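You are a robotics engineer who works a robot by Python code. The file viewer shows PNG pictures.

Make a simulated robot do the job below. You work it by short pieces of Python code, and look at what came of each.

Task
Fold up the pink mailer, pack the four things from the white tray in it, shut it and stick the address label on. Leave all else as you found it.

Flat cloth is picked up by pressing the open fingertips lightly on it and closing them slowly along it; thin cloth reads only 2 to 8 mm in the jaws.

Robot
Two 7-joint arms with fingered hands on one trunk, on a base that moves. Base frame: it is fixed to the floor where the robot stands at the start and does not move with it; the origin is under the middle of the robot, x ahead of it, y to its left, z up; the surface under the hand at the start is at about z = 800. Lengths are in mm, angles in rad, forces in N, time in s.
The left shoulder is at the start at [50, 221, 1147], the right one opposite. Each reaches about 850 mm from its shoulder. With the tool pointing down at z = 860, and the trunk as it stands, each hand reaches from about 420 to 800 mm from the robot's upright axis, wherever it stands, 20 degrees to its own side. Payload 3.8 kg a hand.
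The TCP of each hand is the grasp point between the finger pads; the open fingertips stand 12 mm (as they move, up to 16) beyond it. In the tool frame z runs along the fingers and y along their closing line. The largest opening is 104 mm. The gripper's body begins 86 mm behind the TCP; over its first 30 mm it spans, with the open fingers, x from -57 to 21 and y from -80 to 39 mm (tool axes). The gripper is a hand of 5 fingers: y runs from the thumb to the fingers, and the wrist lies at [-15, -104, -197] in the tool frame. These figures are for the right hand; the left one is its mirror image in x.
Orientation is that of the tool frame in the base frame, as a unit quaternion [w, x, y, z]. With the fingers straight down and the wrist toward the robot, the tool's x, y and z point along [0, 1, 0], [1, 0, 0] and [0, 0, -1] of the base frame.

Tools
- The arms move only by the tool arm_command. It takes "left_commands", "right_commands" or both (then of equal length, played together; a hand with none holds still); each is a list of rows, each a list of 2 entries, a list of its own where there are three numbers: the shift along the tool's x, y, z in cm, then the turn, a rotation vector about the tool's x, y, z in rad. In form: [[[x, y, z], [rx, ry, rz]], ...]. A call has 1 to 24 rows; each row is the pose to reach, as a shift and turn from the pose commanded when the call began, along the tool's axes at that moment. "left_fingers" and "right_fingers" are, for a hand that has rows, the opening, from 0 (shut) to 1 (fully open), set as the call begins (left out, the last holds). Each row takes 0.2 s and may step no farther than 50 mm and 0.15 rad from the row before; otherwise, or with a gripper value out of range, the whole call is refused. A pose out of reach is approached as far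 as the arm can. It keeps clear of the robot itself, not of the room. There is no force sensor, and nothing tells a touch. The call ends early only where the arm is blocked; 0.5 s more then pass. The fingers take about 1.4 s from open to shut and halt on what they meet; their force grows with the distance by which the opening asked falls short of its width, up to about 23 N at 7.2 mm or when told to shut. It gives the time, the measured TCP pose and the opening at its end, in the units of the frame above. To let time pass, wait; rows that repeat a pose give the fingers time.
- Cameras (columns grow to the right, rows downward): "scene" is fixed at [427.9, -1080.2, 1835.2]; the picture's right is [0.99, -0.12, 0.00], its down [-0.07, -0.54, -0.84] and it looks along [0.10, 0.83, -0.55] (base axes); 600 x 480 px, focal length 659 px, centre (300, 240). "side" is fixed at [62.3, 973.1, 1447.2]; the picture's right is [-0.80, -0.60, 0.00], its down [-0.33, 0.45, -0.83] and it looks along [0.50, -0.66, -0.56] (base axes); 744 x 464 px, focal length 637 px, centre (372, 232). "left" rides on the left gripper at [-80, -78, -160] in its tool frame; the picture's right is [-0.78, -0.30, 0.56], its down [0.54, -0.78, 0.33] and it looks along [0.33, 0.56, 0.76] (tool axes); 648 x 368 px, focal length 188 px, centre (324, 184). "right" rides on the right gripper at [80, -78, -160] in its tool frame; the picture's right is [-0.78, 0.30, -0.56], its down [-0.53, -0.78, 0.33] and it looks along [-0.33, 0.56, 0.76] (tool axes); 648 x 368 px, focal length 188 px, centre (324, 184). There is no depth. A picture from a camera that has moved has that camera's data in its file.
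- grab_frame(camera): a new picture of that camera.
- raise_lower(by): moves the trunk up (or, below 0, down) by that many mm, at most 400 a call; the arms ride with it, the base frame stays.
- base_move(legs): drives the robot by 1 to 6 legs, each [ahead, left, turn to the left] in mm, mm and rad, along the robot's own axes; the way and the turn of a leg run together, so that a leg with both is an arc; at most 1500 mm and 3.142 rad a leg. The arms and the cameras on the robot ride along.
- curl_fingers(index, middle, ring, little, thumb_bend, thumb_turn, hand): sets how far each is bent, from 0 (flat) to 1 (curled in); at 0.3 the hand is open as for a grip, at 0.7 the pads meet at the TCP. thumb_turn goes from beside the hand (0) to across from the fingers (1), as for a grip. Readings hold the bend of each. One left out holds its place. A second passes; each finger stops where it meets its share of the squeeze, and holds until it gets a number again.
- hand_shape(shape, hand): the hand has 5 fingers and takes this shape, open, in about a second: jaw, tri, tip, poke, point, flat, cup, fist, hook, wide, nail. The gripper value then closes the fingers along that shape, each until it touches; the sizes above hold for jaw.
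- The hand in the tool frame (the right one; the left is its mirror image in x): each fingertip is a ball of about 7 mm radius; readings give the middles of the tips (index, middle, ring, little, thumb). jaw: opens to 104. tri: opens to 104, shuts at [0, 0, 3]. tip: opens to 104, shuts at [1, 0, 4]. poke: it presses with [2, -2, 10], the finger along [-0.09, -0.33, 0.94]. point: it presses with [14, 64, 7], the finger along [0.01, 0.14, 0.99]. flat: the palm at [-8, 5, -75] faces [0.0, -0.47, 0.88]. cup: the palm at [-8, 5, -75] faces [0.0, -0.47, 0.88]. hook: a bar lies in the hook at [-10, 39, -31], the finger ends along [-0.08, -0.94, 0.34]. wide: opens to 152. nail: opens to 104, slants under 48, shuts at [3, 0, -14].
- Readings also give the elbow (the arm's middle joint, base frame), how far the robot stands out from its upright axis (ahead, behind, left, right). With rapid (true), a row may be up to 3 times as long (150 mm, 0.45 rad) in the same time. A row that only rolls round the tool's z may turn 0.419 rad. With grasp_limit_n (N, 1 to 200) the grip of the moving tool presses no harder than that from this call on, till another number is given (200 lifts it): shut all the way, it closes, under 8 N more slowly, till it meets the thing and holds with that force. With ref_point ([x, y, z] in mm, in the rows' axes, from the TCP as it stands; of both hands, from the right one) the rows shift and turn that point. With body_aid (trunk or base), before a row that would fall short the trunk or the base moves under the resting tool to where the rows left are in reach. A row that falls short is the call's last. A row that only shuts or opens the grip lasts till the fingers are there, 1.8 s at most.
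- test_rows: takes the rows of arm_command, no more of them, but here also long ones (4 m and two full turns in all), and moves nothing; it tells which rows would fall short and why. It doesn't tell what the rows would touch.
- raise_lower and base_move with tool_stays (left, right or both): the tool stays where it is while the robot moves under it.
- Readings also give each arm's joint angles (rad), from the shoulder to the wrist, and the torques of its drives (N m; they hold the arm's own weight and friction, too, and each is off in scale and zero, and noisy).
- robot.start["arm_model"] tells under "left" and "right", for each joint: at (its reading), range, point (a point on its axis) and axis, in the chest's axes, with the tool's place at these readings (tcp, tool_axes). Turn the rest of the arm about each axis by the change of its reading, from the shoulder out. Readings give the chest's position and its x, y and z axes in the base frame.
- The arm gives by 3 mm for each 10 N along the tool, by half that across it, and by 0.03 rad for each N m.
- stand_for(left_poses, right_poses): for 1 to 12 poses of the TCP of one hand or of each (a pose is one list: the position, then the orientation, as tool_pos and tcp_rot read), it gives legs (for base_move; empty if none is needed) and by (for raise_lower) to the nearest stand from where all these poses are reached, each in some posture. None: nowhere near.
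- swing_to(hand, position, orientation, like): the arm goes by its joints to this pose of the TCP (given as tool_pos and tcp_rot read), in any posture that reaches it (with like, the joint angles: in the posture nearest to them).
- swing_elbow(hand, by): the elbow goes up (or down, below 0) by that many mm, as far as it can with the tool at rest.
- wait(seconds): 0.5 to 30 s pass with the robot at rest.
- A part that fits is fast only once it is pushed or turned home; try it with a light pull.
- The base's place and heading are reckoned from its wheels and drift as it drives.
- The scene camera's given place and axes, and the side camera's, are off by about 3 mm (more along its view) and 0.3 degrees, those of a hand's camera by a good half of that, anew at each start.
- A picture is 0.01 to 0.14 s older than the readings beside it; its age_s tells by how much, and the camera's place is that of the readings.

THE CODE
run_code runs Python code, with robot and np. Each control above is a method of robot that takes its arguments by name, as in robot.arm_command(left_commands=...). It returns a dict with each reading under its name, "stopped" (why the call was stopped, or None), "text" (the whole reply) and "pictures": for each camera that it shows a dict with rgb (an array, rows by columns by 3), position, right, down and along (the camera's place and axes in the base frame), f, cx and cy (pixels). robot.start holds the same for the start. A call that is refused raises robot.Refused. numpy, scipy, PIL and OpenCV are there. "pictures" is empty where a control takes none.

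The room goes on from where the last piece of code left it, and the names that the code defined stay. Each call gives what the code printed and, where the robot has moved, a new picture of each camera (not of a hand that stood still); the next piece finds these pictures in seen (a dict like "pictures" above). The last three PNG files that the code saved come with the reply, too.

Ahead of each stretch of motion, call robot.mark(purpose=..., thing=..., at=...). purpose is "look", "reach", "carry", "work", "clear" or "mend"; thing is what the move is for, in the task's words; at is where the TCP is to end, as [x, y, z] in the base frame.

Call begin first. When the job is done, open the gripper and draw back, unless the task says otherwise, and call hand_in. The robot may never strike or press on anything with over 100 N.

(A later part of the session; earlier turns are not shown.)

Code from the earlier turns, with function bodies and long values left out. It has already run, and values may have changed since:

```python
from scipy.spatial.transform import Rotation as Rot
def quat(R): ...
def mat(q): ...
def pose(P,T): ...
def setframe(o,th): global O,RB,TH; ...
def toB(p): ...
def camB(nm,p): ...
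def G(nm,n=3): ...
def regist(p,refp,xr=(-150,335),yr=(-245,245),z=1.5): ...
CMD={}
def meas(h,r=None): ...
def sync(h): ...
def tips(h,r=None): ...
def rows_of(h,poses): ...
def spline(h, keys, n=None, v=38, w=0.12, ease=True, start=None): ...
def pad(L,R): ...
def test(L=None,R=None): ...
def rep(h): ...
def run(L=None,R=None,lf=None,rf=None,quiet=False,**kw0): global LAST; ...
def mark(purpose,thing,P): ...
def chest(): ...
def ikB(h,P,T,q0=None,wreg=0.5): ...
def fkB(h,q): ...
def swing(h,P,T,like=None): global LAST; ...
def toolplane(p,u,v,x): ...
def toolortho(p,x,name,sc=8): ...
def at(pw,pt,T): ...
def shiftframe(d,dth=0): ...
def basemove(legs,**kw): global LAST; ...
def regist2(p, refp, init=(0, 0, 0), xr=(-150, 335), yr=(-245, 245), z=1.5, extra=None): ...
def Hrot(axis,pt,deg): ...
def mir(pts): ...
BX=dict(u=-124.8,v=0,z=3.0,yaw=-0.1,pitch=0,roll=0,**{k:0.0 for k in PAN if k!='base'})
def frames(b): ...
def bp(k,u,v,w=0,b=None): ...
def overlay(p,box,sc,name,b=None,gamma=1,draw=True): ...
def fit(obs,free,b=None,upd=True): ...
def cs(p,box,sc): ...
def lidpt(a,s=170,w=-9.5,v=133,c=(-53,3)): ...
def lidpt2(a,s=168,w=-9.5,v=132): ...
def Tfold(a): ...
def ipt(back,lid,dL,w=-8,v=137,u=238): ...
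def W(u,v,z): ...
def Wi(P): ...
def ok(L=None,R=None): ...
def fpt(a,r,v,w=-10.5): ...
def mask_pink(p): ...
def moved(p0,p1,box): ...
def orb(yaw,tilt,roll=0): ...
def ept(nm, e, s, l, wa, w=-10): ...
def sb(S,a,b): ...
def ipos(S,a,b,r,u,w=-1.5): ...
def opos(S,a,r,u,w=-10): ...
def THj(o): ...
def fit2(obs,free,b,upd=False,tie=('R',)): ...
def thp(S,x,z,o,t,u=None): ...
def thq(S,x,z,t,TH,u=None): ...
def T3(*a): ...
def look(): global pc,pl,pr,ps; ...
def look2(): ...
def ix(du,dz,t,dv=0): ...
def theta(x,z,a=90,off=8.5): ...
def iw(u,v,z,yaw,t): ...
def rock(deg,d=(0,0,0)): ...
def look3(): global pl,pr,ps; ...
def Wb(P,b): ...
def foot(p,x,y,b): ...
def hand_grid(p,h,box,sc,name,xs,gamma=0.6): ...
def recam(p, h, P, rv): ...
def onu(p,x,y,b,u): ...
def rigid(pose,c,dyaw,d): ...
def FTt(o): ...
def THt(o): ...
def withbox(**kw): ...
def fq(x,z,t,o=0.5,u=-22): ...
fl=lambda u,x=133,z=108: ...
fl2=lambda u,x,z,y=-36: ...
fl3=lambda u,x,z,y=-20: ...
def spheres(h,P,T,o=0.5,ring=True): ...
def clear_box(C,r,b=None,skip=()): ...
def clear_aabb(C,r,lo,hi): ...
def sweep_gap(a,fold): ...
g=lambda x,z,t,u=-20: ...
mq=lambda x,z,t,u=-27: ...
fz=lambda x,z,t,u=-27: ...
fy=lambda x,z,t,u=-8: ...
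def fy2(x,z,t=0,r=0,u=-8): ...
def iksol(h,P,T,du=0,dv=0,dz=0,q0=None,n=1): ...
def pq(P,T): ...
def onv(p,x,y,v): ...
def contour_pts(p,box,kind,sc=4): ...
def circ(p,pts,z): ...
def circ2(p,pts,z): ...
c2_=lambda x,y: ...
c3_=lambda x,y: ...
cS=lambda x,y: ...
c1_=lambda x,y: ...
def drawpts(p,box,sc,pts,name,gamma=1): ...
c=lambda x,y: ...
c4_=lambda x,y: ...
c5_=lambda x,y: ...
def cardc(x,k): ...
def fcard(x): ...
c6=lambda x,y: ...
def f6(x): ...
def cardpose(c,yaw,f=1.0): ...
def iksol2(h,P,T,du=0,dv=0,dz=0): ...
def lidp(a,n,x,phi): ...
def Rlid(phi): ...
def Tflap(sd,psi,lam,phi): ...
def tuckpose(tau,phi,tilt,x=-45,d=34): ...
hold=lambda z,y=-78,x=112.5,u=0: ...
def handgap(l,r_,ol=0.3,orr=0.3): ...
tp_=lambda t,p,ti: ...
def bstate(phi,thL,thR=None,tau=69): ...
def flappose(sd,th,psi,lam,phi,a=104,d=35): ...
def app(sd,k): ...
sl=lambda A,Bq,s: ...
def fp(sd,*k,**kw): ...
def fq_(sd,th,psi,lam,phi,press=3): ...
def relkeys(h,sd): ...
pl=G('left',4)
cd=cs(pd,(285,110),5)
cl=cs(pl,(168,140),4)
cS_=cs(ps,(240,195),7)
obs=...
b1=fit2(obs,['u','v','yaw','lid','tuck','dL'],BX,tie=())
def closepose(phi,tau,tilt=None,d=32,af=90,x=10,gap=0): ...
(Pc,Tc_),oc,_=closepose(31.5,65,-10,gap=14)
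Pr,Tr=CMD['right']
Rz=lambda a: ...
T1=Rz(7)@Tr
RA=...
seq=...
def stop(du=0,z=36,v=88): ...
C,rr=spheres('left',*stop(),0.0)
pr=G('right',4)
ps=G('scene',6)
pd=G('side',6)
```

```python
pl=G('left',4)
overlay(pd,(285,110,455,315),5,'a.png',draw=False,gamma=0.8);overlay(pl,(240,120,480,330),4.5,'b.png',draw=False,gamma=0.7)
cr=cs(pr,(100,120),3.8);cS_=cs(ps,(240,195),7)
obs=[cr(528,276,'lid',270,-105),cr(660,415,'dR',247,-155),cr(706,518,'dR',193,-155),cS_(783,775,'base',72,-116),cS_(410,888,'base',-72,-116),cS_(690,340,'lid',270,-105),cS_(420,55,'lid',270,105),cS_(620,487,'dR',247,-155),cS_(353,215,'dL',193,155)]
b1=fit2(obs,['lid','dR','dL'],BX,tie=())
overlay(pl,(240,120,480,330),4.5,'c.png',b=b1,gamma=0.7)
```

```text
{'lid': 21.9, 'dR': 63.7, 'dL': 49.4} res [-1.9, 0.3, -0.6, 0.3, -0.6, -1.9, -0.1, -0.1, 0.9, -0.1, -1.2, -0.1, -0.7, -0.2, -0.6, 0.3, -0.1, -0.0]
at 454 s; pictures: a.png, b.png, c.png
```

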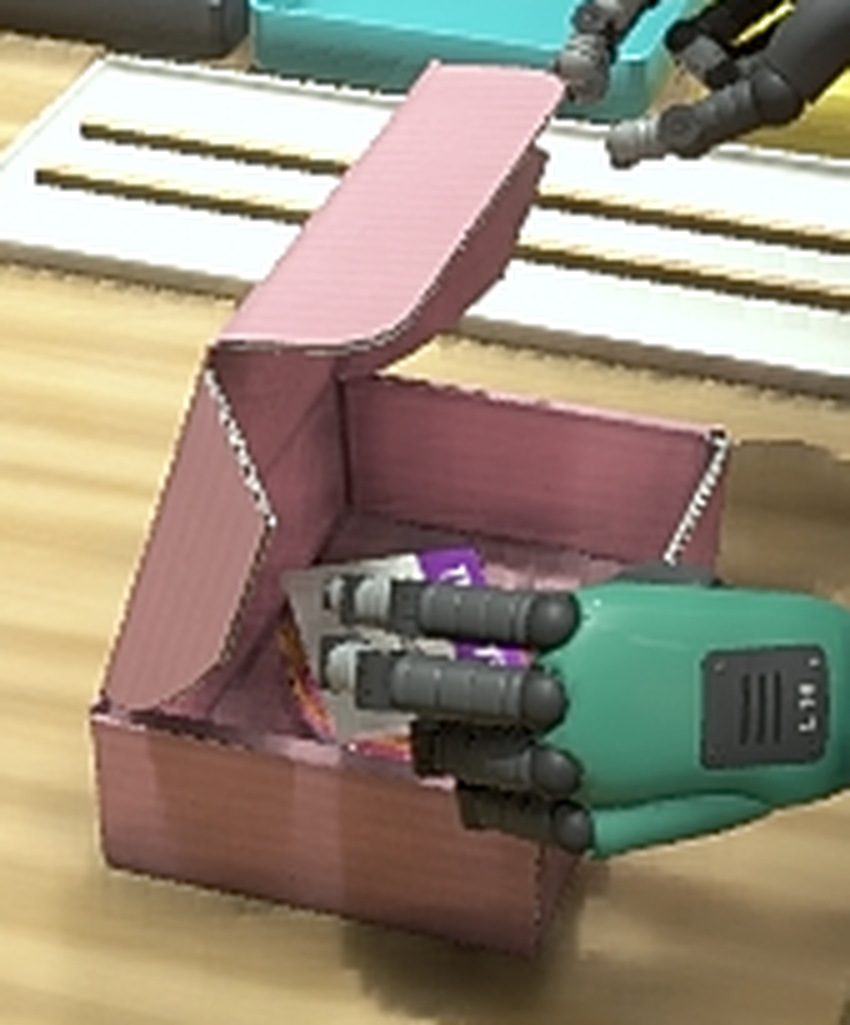

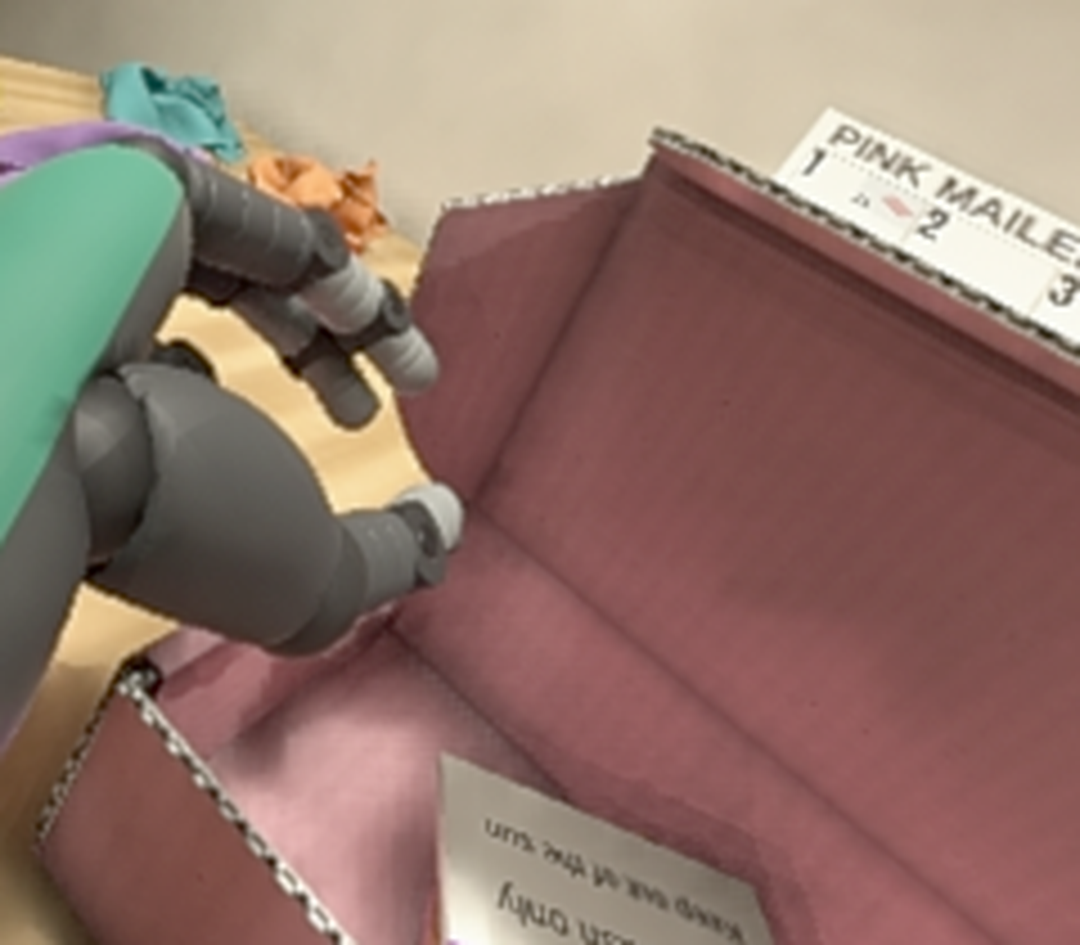

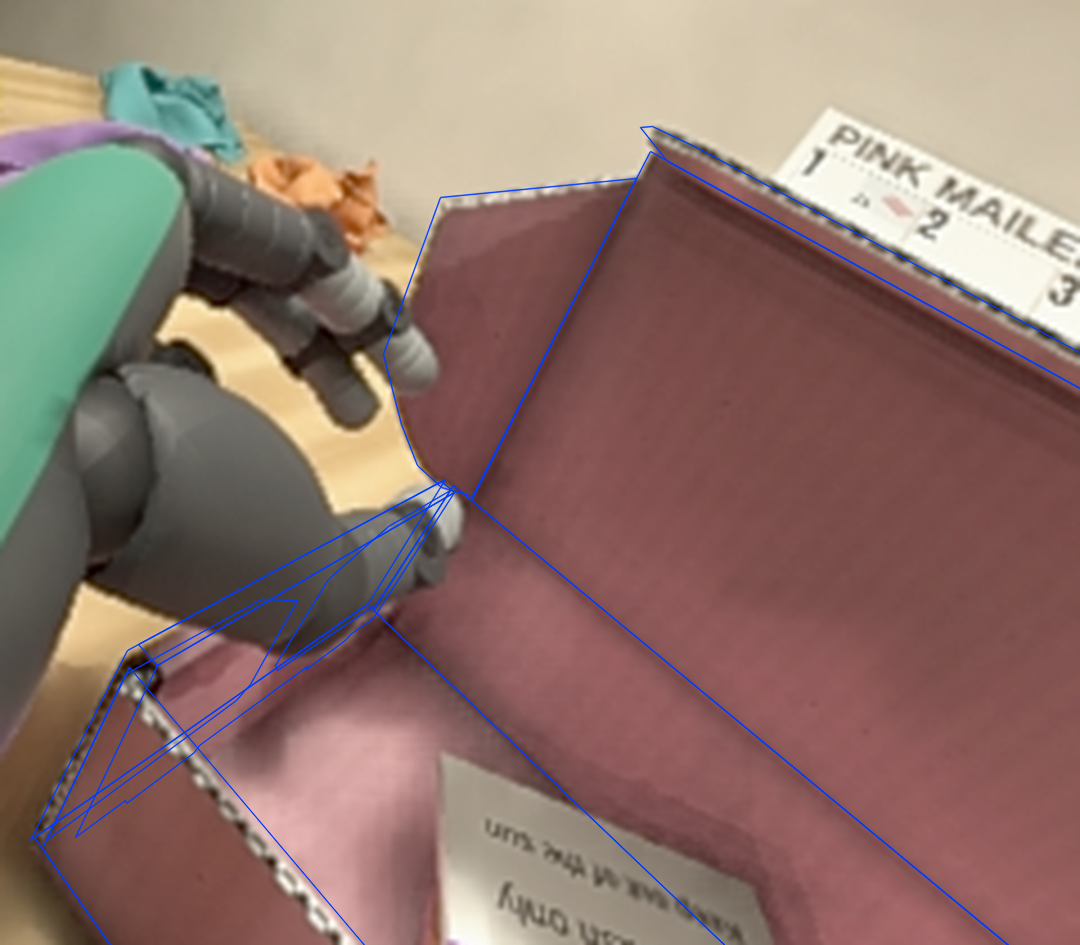

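```python
BX.update(b1); BX['dL']=50; ph=18.4
kL=(50,52,50,ph);kR=(64,57,50,ph)
def pre(sd,k,dist):
    P,T=fp(sd,*k,a=103,d=35); t=np.radians(k[0]); e_=lidp(0,np.sin(t),sd*np.cos(t),ph)-lidp(0,0,0,ph)
    return (P+dist*e_,T)
L=spline('left',[pre(1,kL,45),pre(1,kL,24),pre(1,kL,0)],v=22)
R=spline('right',[pre(-1,kR,42),pre(-1,kR,24),pre(-1,kR,0)],n=len(L))
print([round(clear_box(*spheres('left',*x,0.33))[0]) for x in L],[round(clear_box(*spheres('right',*x,0.33))[0]) for x in R],[handgap(a_,b2) for a_,b2 in zip(L,R)])
mark('mend','side flaps of the mailer',L[-1][0])
if ok(L,R) and min(clear_box(*spheres(h,*x,0.33))[0] for h,X in (('left',L),('right',R)) for x in X)>5:
    run(L,R,lf=0.33,rf=0.33)
    pr=G('right',4);pl=G('left',4)
    overlay(pr,(168,140,480,368),4,'a.png',gamma=0.7);overlay(pl,(168,140,480,368),4,'b.png',gamma=0.7)
```

```text
[15, 19, 25, 24, 15, 14, 14] [33, 33, 31, 24, 14, 13, 13] [168, 190, 204, 206, 184, 165, 156]
EXTRA ["left joints allow a turn about the tool's z of: [2.618, -2.269]", "right joints allow a turn about the tool's z of: [2.094, -3.142]"]
left P [ 16.7 129.5 152.1] err [ 2.2 -0.2 -1.4] rot [-0.    -0.002 -0.001] w 35.1 elbow [-326.  444.  259.]
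   q [0.536, 0.969, -1.253, 2.267, -0.646, -1.335, 2.768] tau [8.44, 3.67, 4.05, 5.06, -1.85, 0.07, 0.09]
   tips tool [[-8.8, 24.1, 3.8], [9.0, 23.8, 3.0], [25.9, -6.3, -54.3], [37.1, -8.3, -62.1], [0.9, -25.3, 2.5]]
   index [ 35.6 143.4 163. ] thumb [  3.8 108.6 145.3]
right P [  13.4 -120.9  151. ] err [ 0.6 -0.4  2.5] rot [-0.003 -0.004 -0.002] w 34.0 elbow [-318. -430.  241.]
   q [0.539, 0.887, -1.274, 2.246, -0.663, -1.44, 2.77] tau [8.94, 3.27, 6.79, 5.4, -0.96, 0.02, 0.11]
   tips tool [[8.7, 23.5, 4.0], [-7.6, 24.1, 3.7], [-25.9, -7.0, -56.0], [-35.6, -8.0, -62.5], [0.6, -24.3, 3.6]]
   index [  31.3 -135.7  161.3] thumb [  3.8 -98.9 145.8]
at 456 s; pictures: scene, right, left, side, a.png, b.png
```

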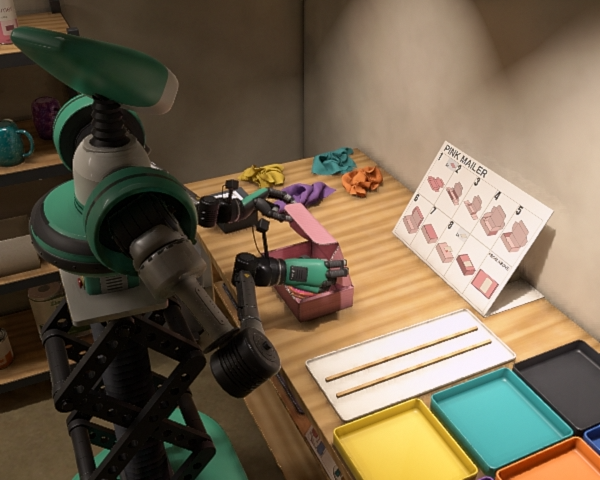

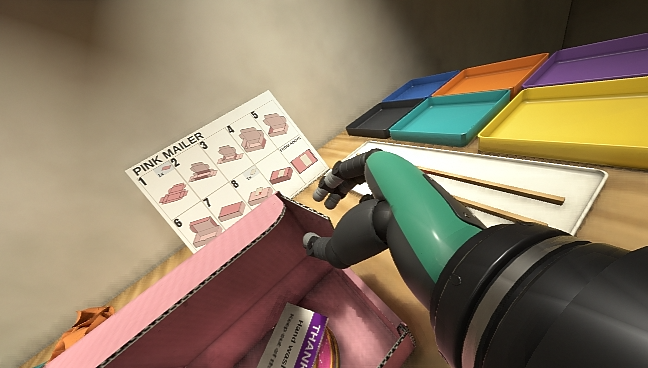

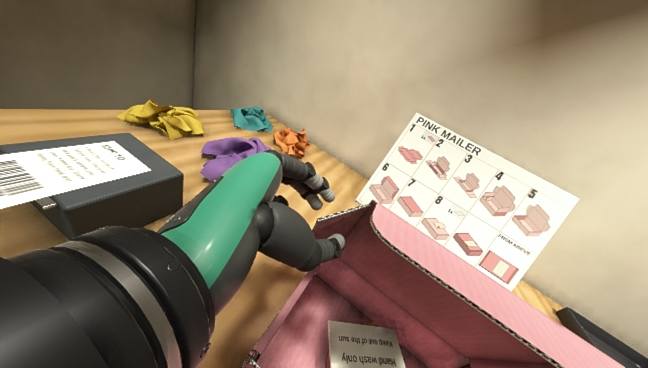

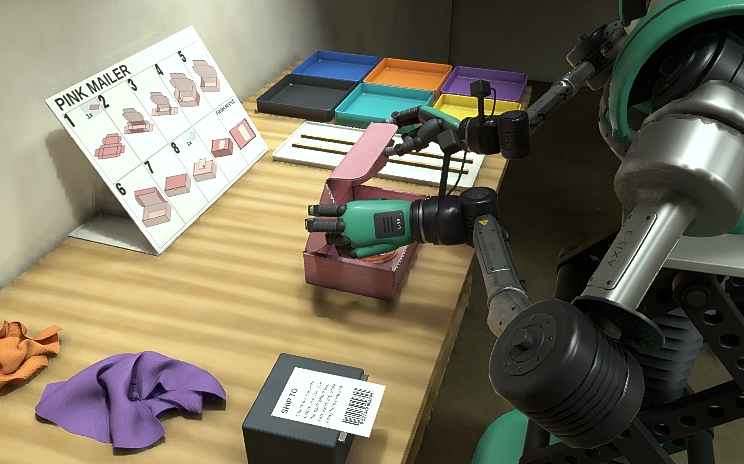

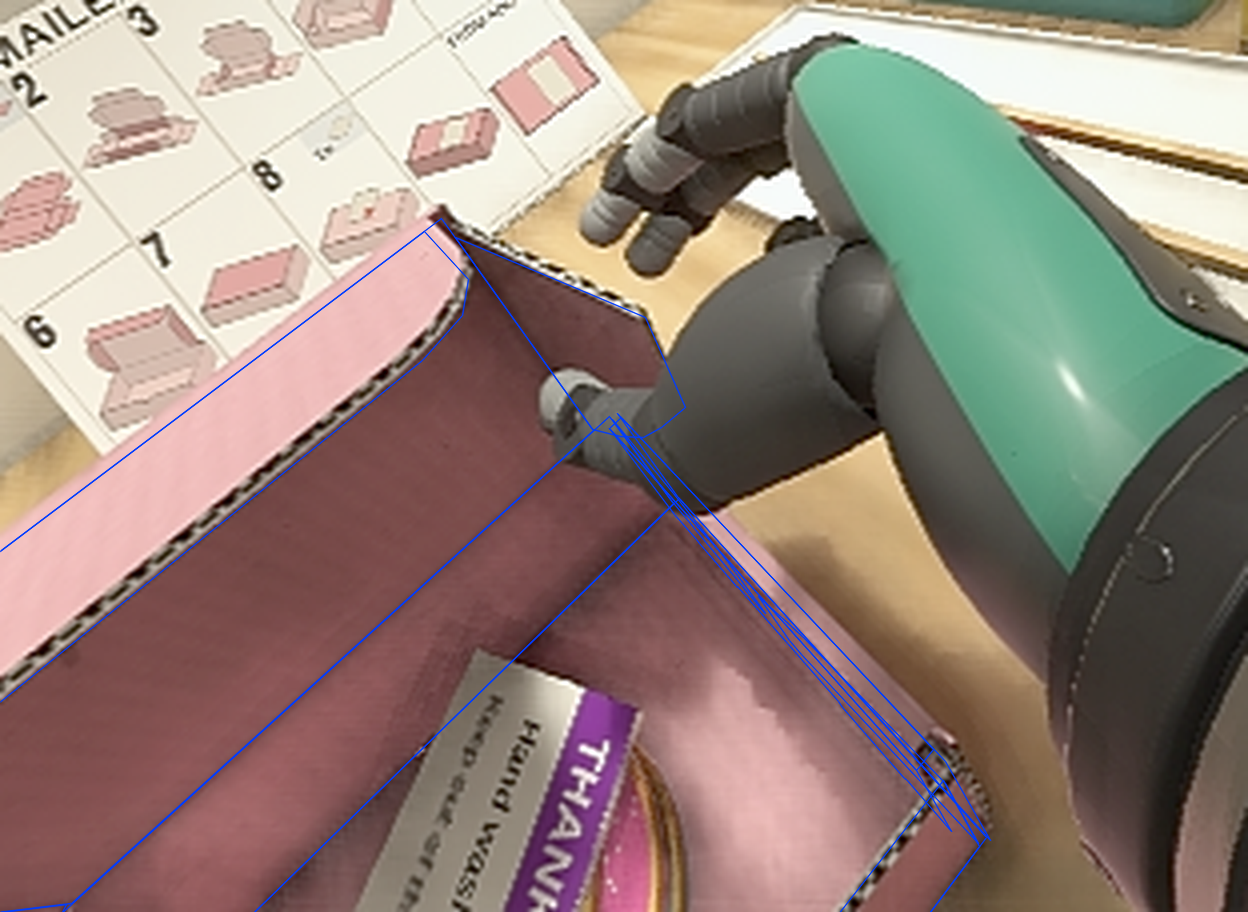

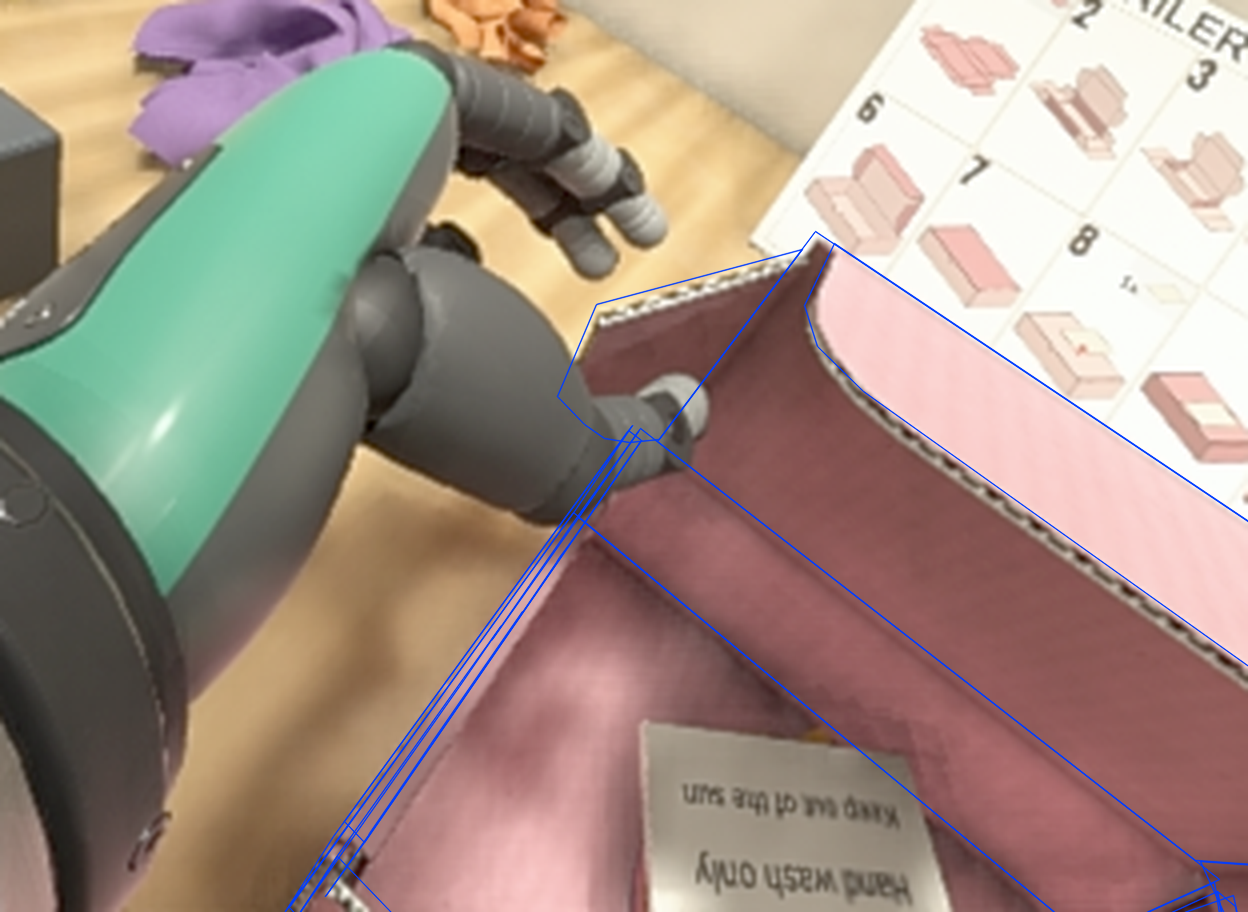

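```python
run([CMD['left']]*3,[CMD['right']]*3,lf=0,rf=0,grasp_limit_n=14,quiet=True)
def fq2(sd,th,psi,lam,phi,press=3,out=0):
    P,T=fp(sd,th,psi,lam,phi,a=103,d=35)
    rad=lidp(103,35,0,phi)-lidp(0,0,0,phi); rad/=np.linalg.norm(rad)
    return (P-press*rad+[0,sd*out,0],T)
L=spline('left',[fq2(1,64,57,50,12),fq2(1,85,62,50,9),fq2(1,101,64,49,11)],n=8)
R=spline('right',[fq2(-1,70,59,50,12),fq2(-1,85,62,50,9),fq2(-1,101,64,49,11)],n=8)
print([handgap(a_,b2,0,0) for a_,b2 in zip(L,R)])
if ok(L,R):
    run(L,R)
    BX.update(bstate(11,92,tau=65))
    pr=G('right',4);pl=G('left',4);pd=G('side',6)
    overlay(pr,(168,140,480,368),4,'a.png',gamma=0.7);overlay(pl,(168,140,480,368),4,'b.png',gamma=0.7);overlay(pd,(285,100,445,315),5,'c.png',gamma=0.8)
    for h in ('left','right'): print(h,[np.round(Wi(t),1) for t in tips(h)[[0,1,4]]])
```

```text
EXTRA ["left joints allow a turn about the tool's z of: [2.618, -2.269]", "right joints allow a turn about the tool's z of: [2.094, -3.142]"]
[153, 147, 140, 131, 117, 97, 73, 58]
EXTRA ["left joints allow a turn about the tool's z of: [3.316, -1.745]", "right joints allow a turn about the tool's z of: [1.745, -3.316]"]
left P [ 23.  106.5 157.6] err [2.2 6.3 1.1] rot [-0.002 -0.001  0.016] w 0.0 elbow [-285.  390.  221.]
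   q [0.611, 0.71, -1.229, 2.217, -0.466, -1.679, 2.653] tau [9.67, -5.15, 1.56, 8.43, -0.76, 2.59, -0.32]
   tips tool [[-9.8, 8.8, 6.2], [9.2, 4.1, 2.5], [24.5, -3.7, -65.5], [37.2, -6.0, -71.1], [-2.0, -8.3, 3.3]]
   index [ 35.9 109.9 163.5] thumb [ 23.2  97.3 156.9]
right P [  25.4 -103.5  155.8] err [ 2.2 -5.4  2.8] rot [-0.006 -0.004 -0.02 ] w 0.2 elbow [-286. -390.  223.]
   q [0.606, 0.703, -1.225, 2.211, -0.476, -1.667, 2.637] tau [10.28, -3.91, 3.06, 7.88, -0.2, 2.61, -0.1]
   tips tool [[8.9, 9.6, 4.3], [-9.2, 4.3, 4.5], [-24.7, -5.1, -65.1], [-36.5, -5.2, -69.5], [2.8, -8.0, 3.3]]
   index [  36.7 -108.2  162.1] thumb [ 25.8 -94.4 155.8]
left [array([ 35.2, 108.5, 163.5]), array([ 22. , 110.7, 148.8]), array([ 22.4,  96.1, 156.9])]
right [array([  33.7, -109.6,  162.1]), array([  23.8, -109.8,  146. ]), array([ 23. , -95.6, 155.8])]
at 462 s; pictures: scene, right, left, side, a.png, b.png, c.png
```

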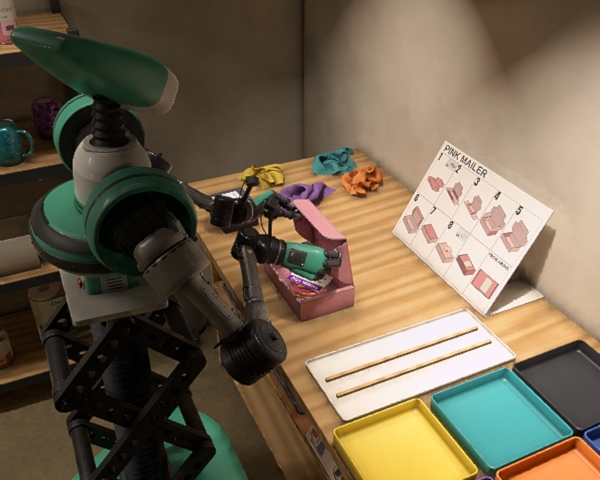

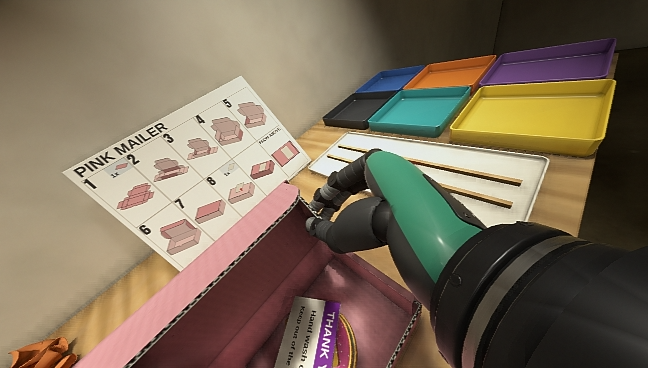

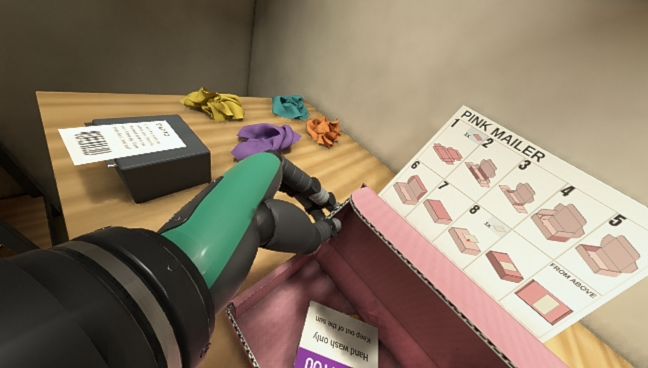

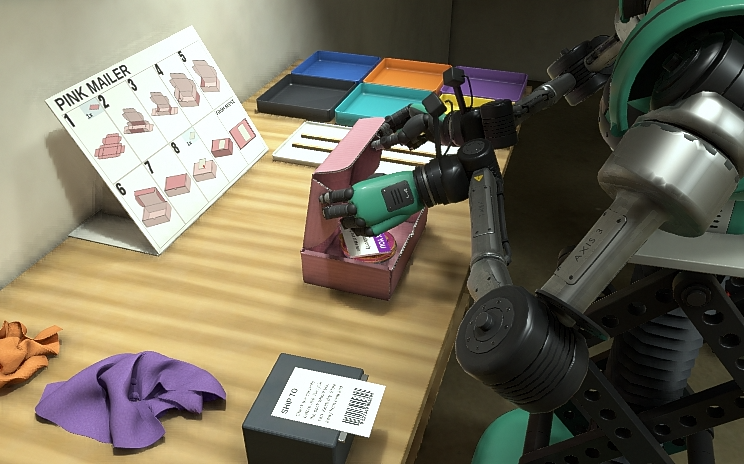

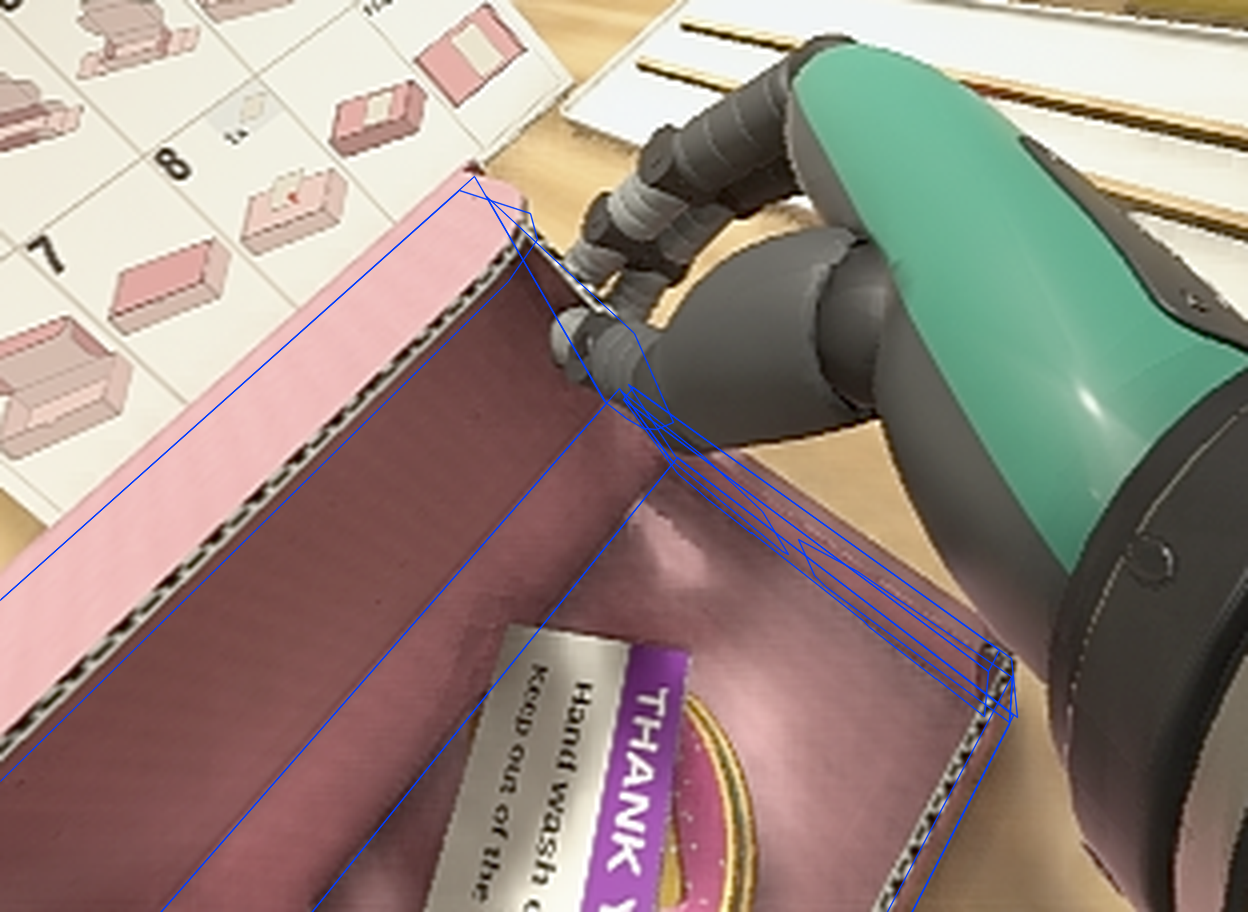

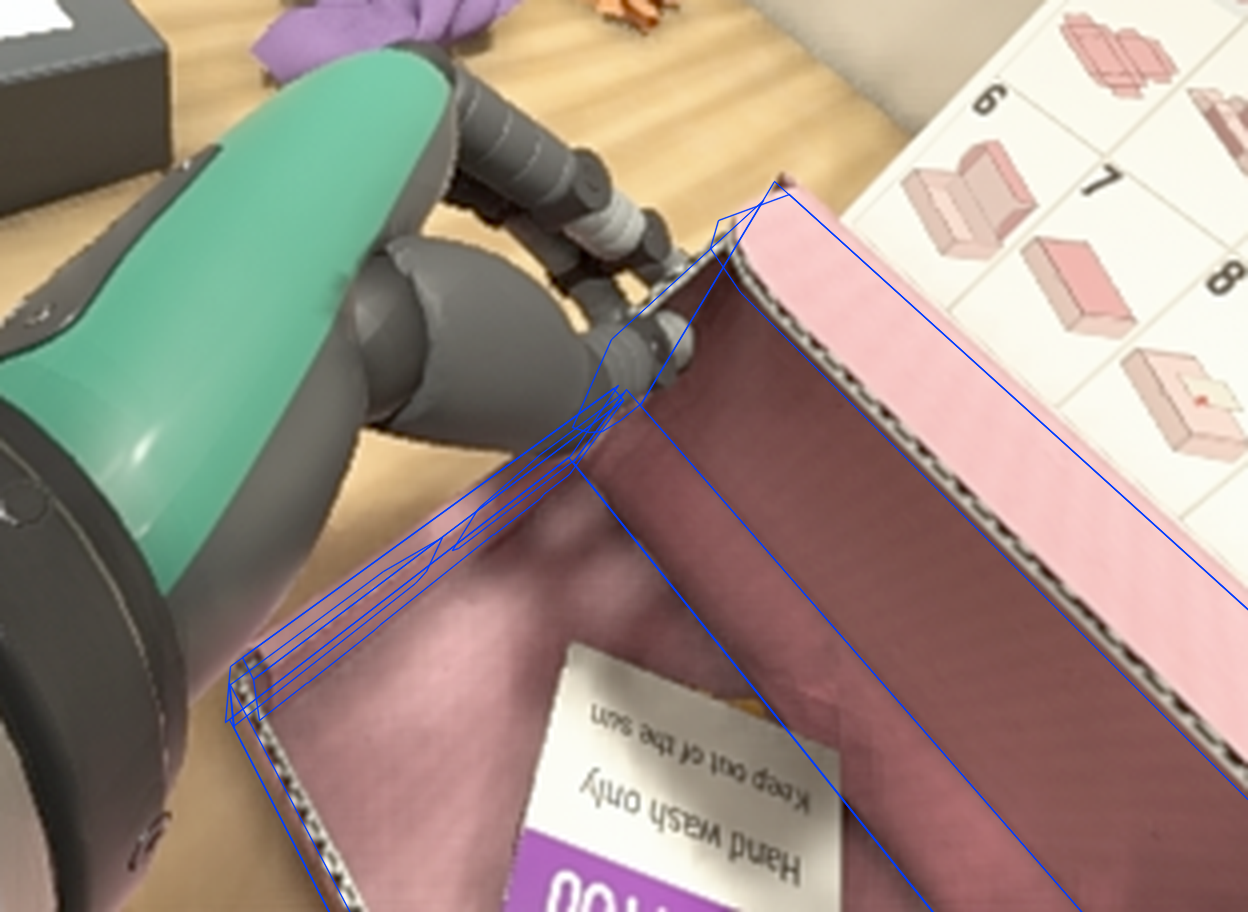

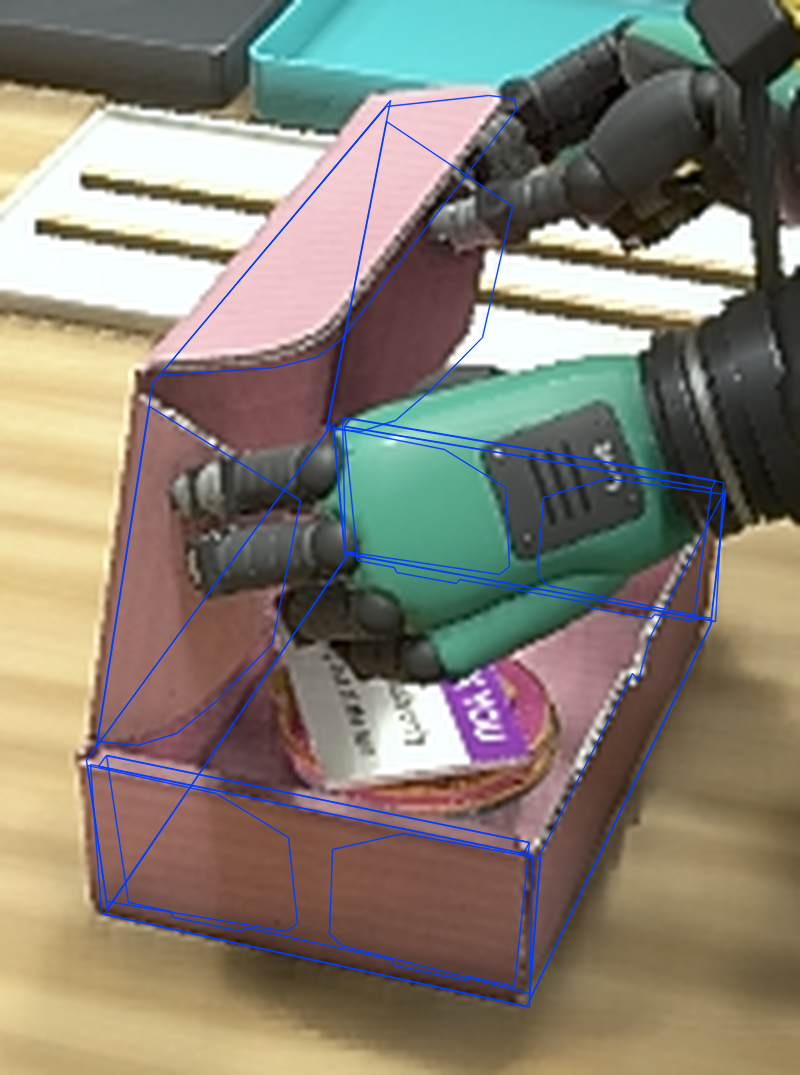

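```python
BX.update(u=3.5,v=0.7)
KS2=[(101,63,43,24,3,0),(101,61,37,37,3,1),(101,60,33,46,3,9)]
L=spline('left',[fq2(1,*k) for k in KS2],n=10);R=spline('right',[fq2(-1,*k) for k in KS2],n=10)
print([handgap(a_,b2,0,0) for a_,b2 in zip(L,R)])
mark('work','lid of the mailer',L[-1][0])
if ok(L,R):
    run(L,R)
    run(None,[CMD['right']]*3,rf=0.22)
    rep('left')
    BX.update(bstate(44,87,tau=65))
    pr=G('right',4);pl=G('left',4);pd=G('side',6);ps=G('scene',6)
    overlay(ps,(240,195,380,335),7,'a.png',gamma=0.8);overlay(pl,(168,140,480,368),4,'b.png',gamma=0.7);overlay(pd,(285,110,455,315),5,'c.png',gamma=0.8)
```

```text
[57, 55, 54, 53, 50, 47, 45, 45, 49, 51]
EXTRA ["left joints allow a turn about the tool's z of: [2.793, -1.745]", "right joints allow a turn about the tool's z of: [1.92, -2.967]"]
left P [-20.7 109.1 112.1] err [0.6 0.8 2.8] rot [-0.009 -0.003  0.004] w 0.0 elbow [-334.  381.  191.]
   q [0.396, 0.674, -1.377, 1.988, -1.127, -1.644, 2.876] tau [4.96, 0.82, 1.54, 4.78, -0.24, 0.68, -0.35]
   tips tool [[-5.8, 8.3, 5.9], [8.7, 3.8, 3.6], [24.5, -3.7, -65.5], [37.2, -6.0, -71.1], [-0.4, -6.7, 2.7]]
   index [-11.7 112.5 118.9] thumb [-20.4 102.4 109.5]
right P [ -18.5 -109.4  109.5] err [ 0.4 -1.7  3.7] rot [-0.001 -0.005 -0.009] w 0.1 elbow [-324. -384.  198.]
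   q [0.445, 0.688, -1.429, 1.983, -1.107, -1.658, 2.892] tau [7.42, -0.57, 3.55, 6.03, -0.75, 1.19, -0.11]
   tips tool [[9.6, 7.7, 4.6], [-8.3, 2.7, 4.6], [-24.7, -5.1, -65.1], [-36.5, -5.2, -69.5], [1.4, -8.9, 2.9]]
   index [ -10.5 -110.8  119.8] thumb [ -18.7 -100.3  106.8]
EXTRA ["right joints allow a turn about the tool's z of: [1.92, -2.967]"]
right P [ -18.6 -108.3  108.5] err [ 0.3 -0.7  2.7] rot [-0.006  0.002 -0.002] w 23.1 elbow [-323. -384.  197.]
   q [0.447, 0.688, -1.431, 1.984, -1.103, -1.649, 2.889] tau [8.83, 2.45, 5.13, 5.6, -0.93, -0.09, 0.08]
   tips tool [[9.0, 18.7, 3.8], [-9.1, 17.5, 3.7], [-25.4, -6.9, -55.1], [-37.0, -7.9, -62.5], [0.8, -18.5, 2.9]]
   index [  -7.4 -119.5  122.5] thumb [-22.4 -91.3 101.8]
left P [-20.3 108.7 109.7] err [1.  0.4 0.4] rot [-0.012  0.002  0.006] w 0.0 elbow [-334.  381.  191.]
   q [0.396, 0.674, -1.377, 1.988, -1.124, -1.644, 2.876] tau [6.39, 0.31, 2.02, 5.19, -0.89, 0.48, -0.4]
   tips tool [[-10.3, 8.4, 6.1], [8.4, 4.6, 3.5], [24.5, -3.7, -65.5], [37.2, -6.0, -71.1], [-1.3, -8.9, 3.0]]
   index [-10.6 110.3 120.5] thumb [-20.3  99.6 107. ]
at 467 s; pictures: scene, right, left, side, a.png, b.png, c.png
```

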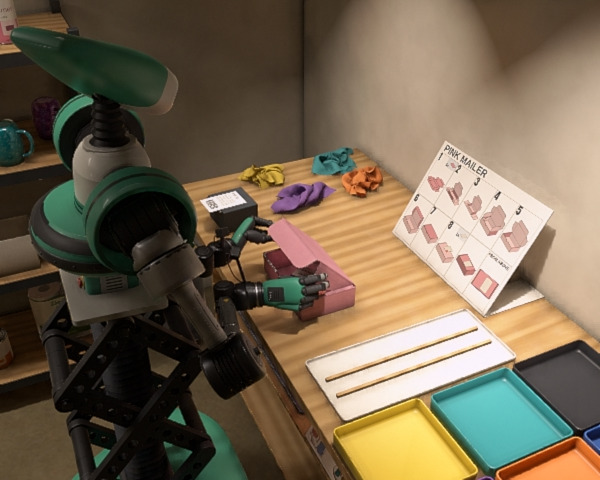

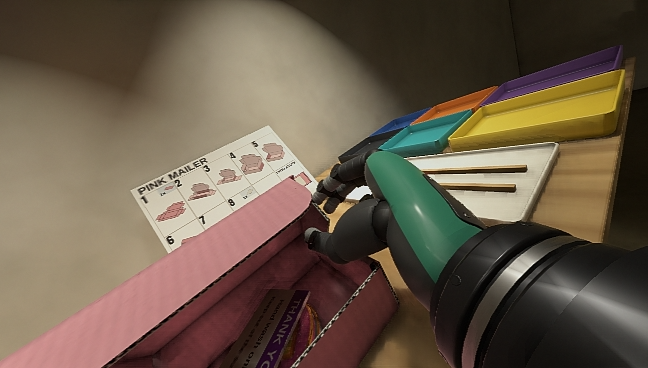

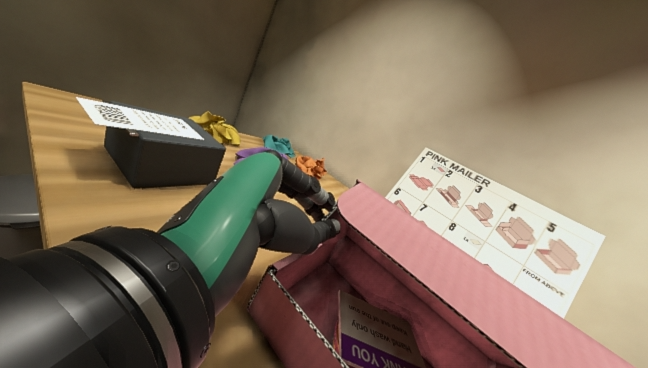

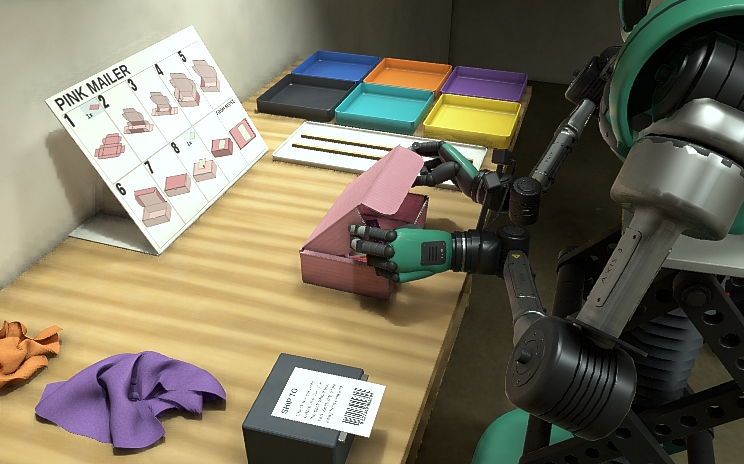

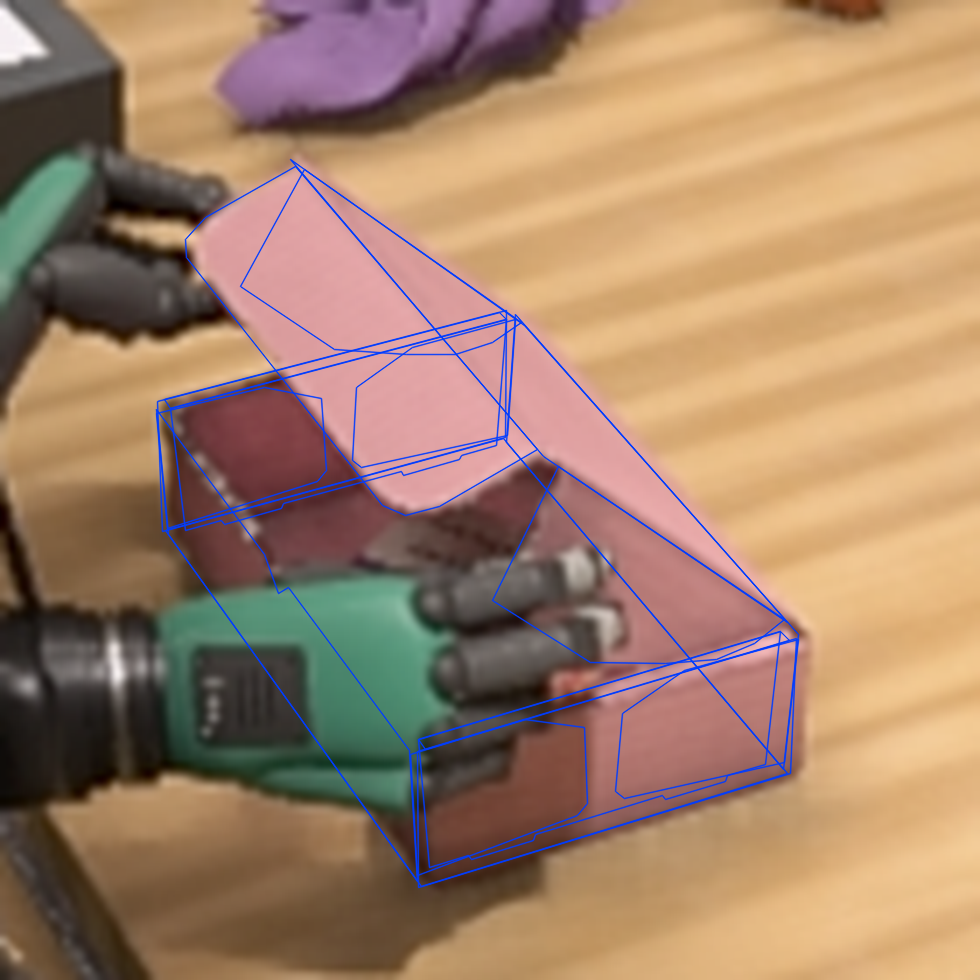

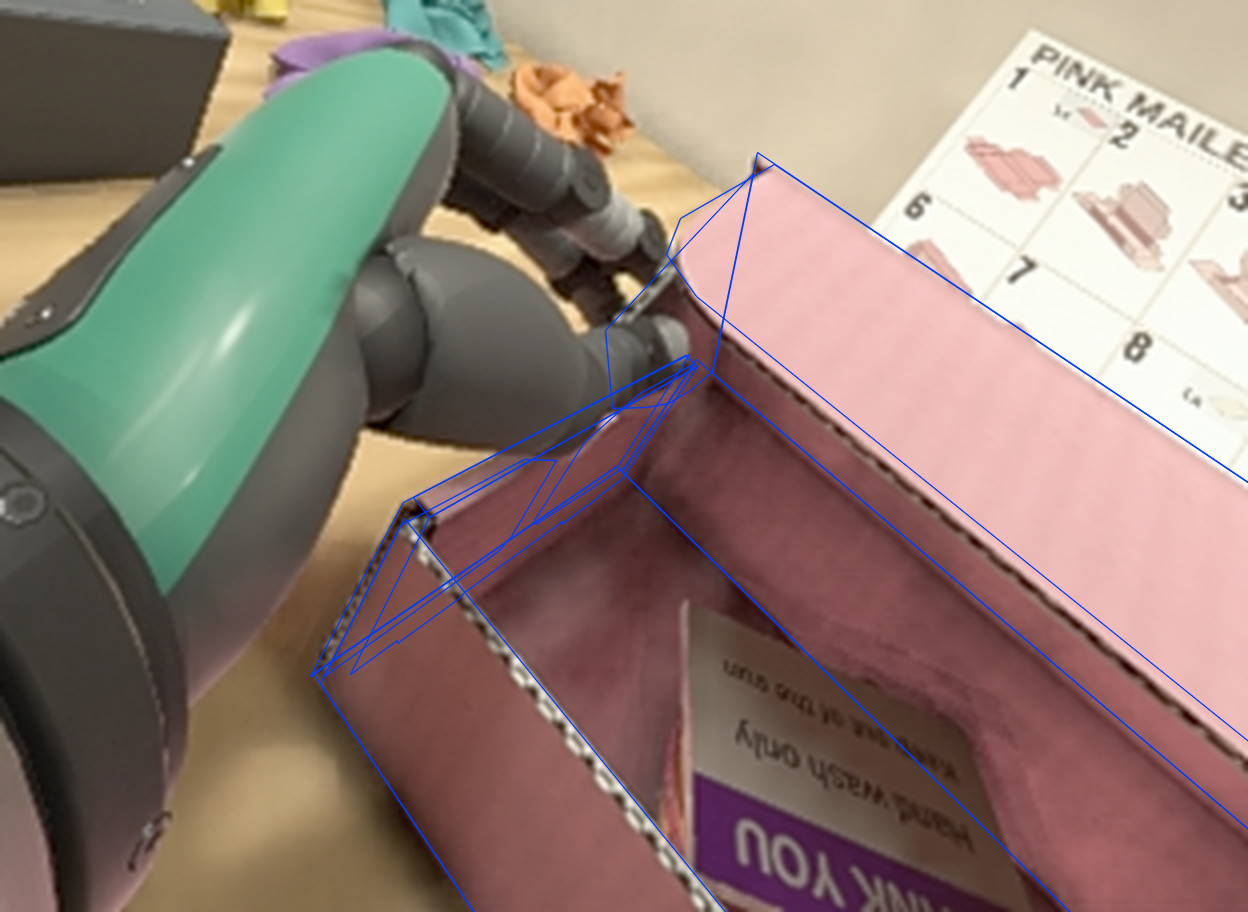

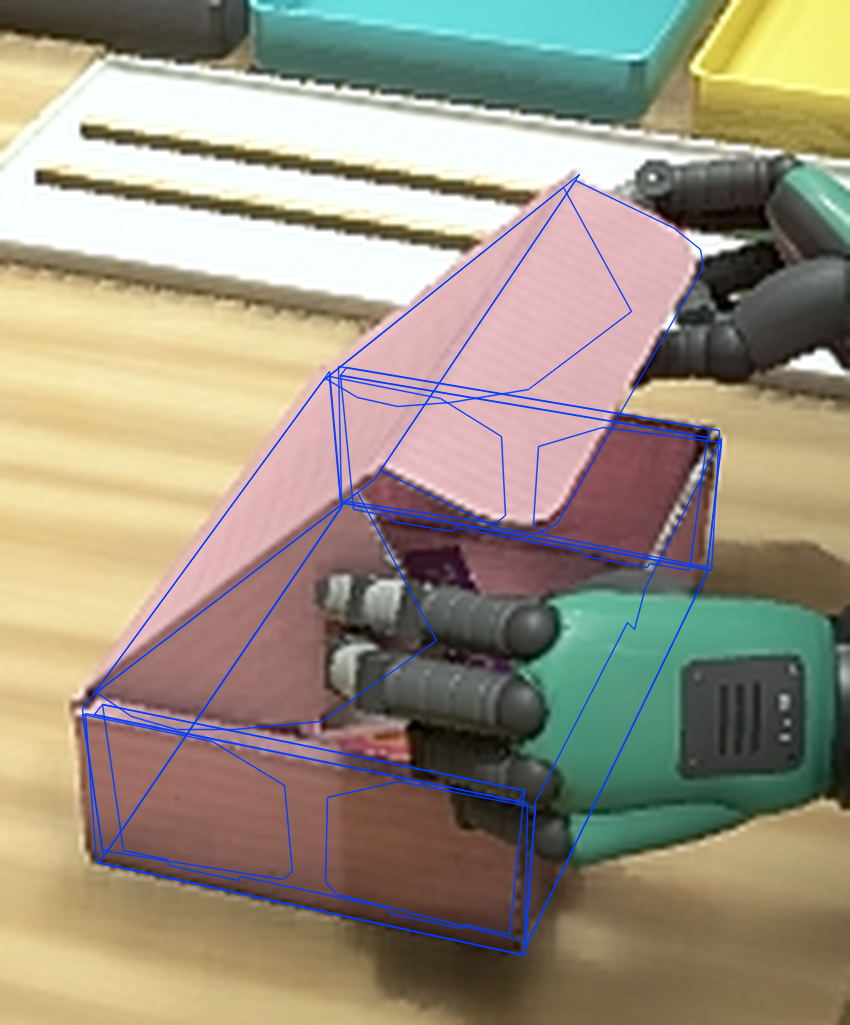

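```python
BX.update(u=6.5,v=0.3,yaw=0.5); BX.update(bstate(45,87,tau=65))
(Pc,Tc_),oc,_=closepose(45,65,-5,gap=13); print(np.round(Pc),oc)
Pr,Tr=CMD['right']; T1=Rz(14)@Tr
RA=spline('right',[(Pr+[-22,-2,2],Rz(5)@Tr),(Pr+[-36,-22,6],T1),(np.array([-40,-165,145.]),sl(T1,Tc_,0.2)),(np.array([-5,-150,205.]),sl(T1,Tc_,0.55)),(np.array([-10,-45,212.]),sl(T1,Tc_,0.92)),(Pc,Tc_)],v=34,w=0.13)
print(len(RA),[round(clear_box(*spheres('right',*x,0.22 if i<4 else 0.48))[0]) for i,x in enumerate(RA)],[handgap(CMD['left'],x) for x in RA])
mark('reach','tuck flap of the mailer',Pc)
if ok(None,RA):
    run(None,RA[:4],quiet=True)
    run(None,RA[4:],rf=oc,grasp_limit_n=200); rep('left')
    pr=G('right',4);pl=G('left',4);pd=G('side',6);ps=G('scene',6)
    overlay(pr,(60,100,440,368),3.3,'a.png',gamma=0.8);overlay(pl,(168,100,520,368),3.5,'b.png',gamma=0.7);overlay(pd,(285,90,455,315),4.7,'c.png',gamma=0.8)
```

```text
[-20.  10. 169.] 0.48793600691269773
17 [3, 16, 24, 35, 39, 36, 38, 40, 42, 42, 38, 40, 44, 47, 38, 21, 12] [64, 100, 129, 148, 162, 168, 177, 187, 193, 192, 184, 173, 155, 141, 124, 96, 82]
EXTRA ["right joints allow a turn about the tool's z of: [2.443, -2.269]"]
EXTRA ["right joints allow a turn about the tool's z of: [1.745, -4.014]"]
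right P [-19.9   9.  169.5] err [ 0.4 -1.   0.4] rot [-0.003 -0.001 -0.004] w 48.8 elbow [-157. -330.  335.]
   q [1.297, 0.469, -1.391, 2.018, 0.744, -1.656, 1.428] tau [15.08, 0.37, 9.96, 2.42, -0.55, 0.27, 0.24]
   tips tool [[9.0, 32.2, 3.8], [-8.9, 33.4, 4.2], [-25.4, -6.9, -55.1], [-37.0, -7.9, -62.5], [0.8, -32.6, 2.3]]
   index [ 11.8  18.2 162.9] thumb [-52.6   9.7 170. ]
left P [-20.  107.9 111.6] err [ 1.2 -0.4  2.3] rot [-0.011  0.003  0.002] w 0.0 elbow [-331.  379.  190.]
   q [0.396, 0.674, -1.377, 1.986, -1.124, -1.641, 2.876] tau [5.93, 2.0, 2.05, 4.41, -0.37, 0.0, -0.37]
   tips tool [[-5.1, 7.5, 4.6], [7.4, 3.3, 2.5], [24.5, -3.7, -65.5], [37.2, -6.0, -71.1], [0.7, -10.1, 3.6]]
   index [-12.6 111.1 117.7] thumb [-20.2  98.4 106.6]
at 471 s; pictures: scene, right, side, a.png, b.png, c.png
```

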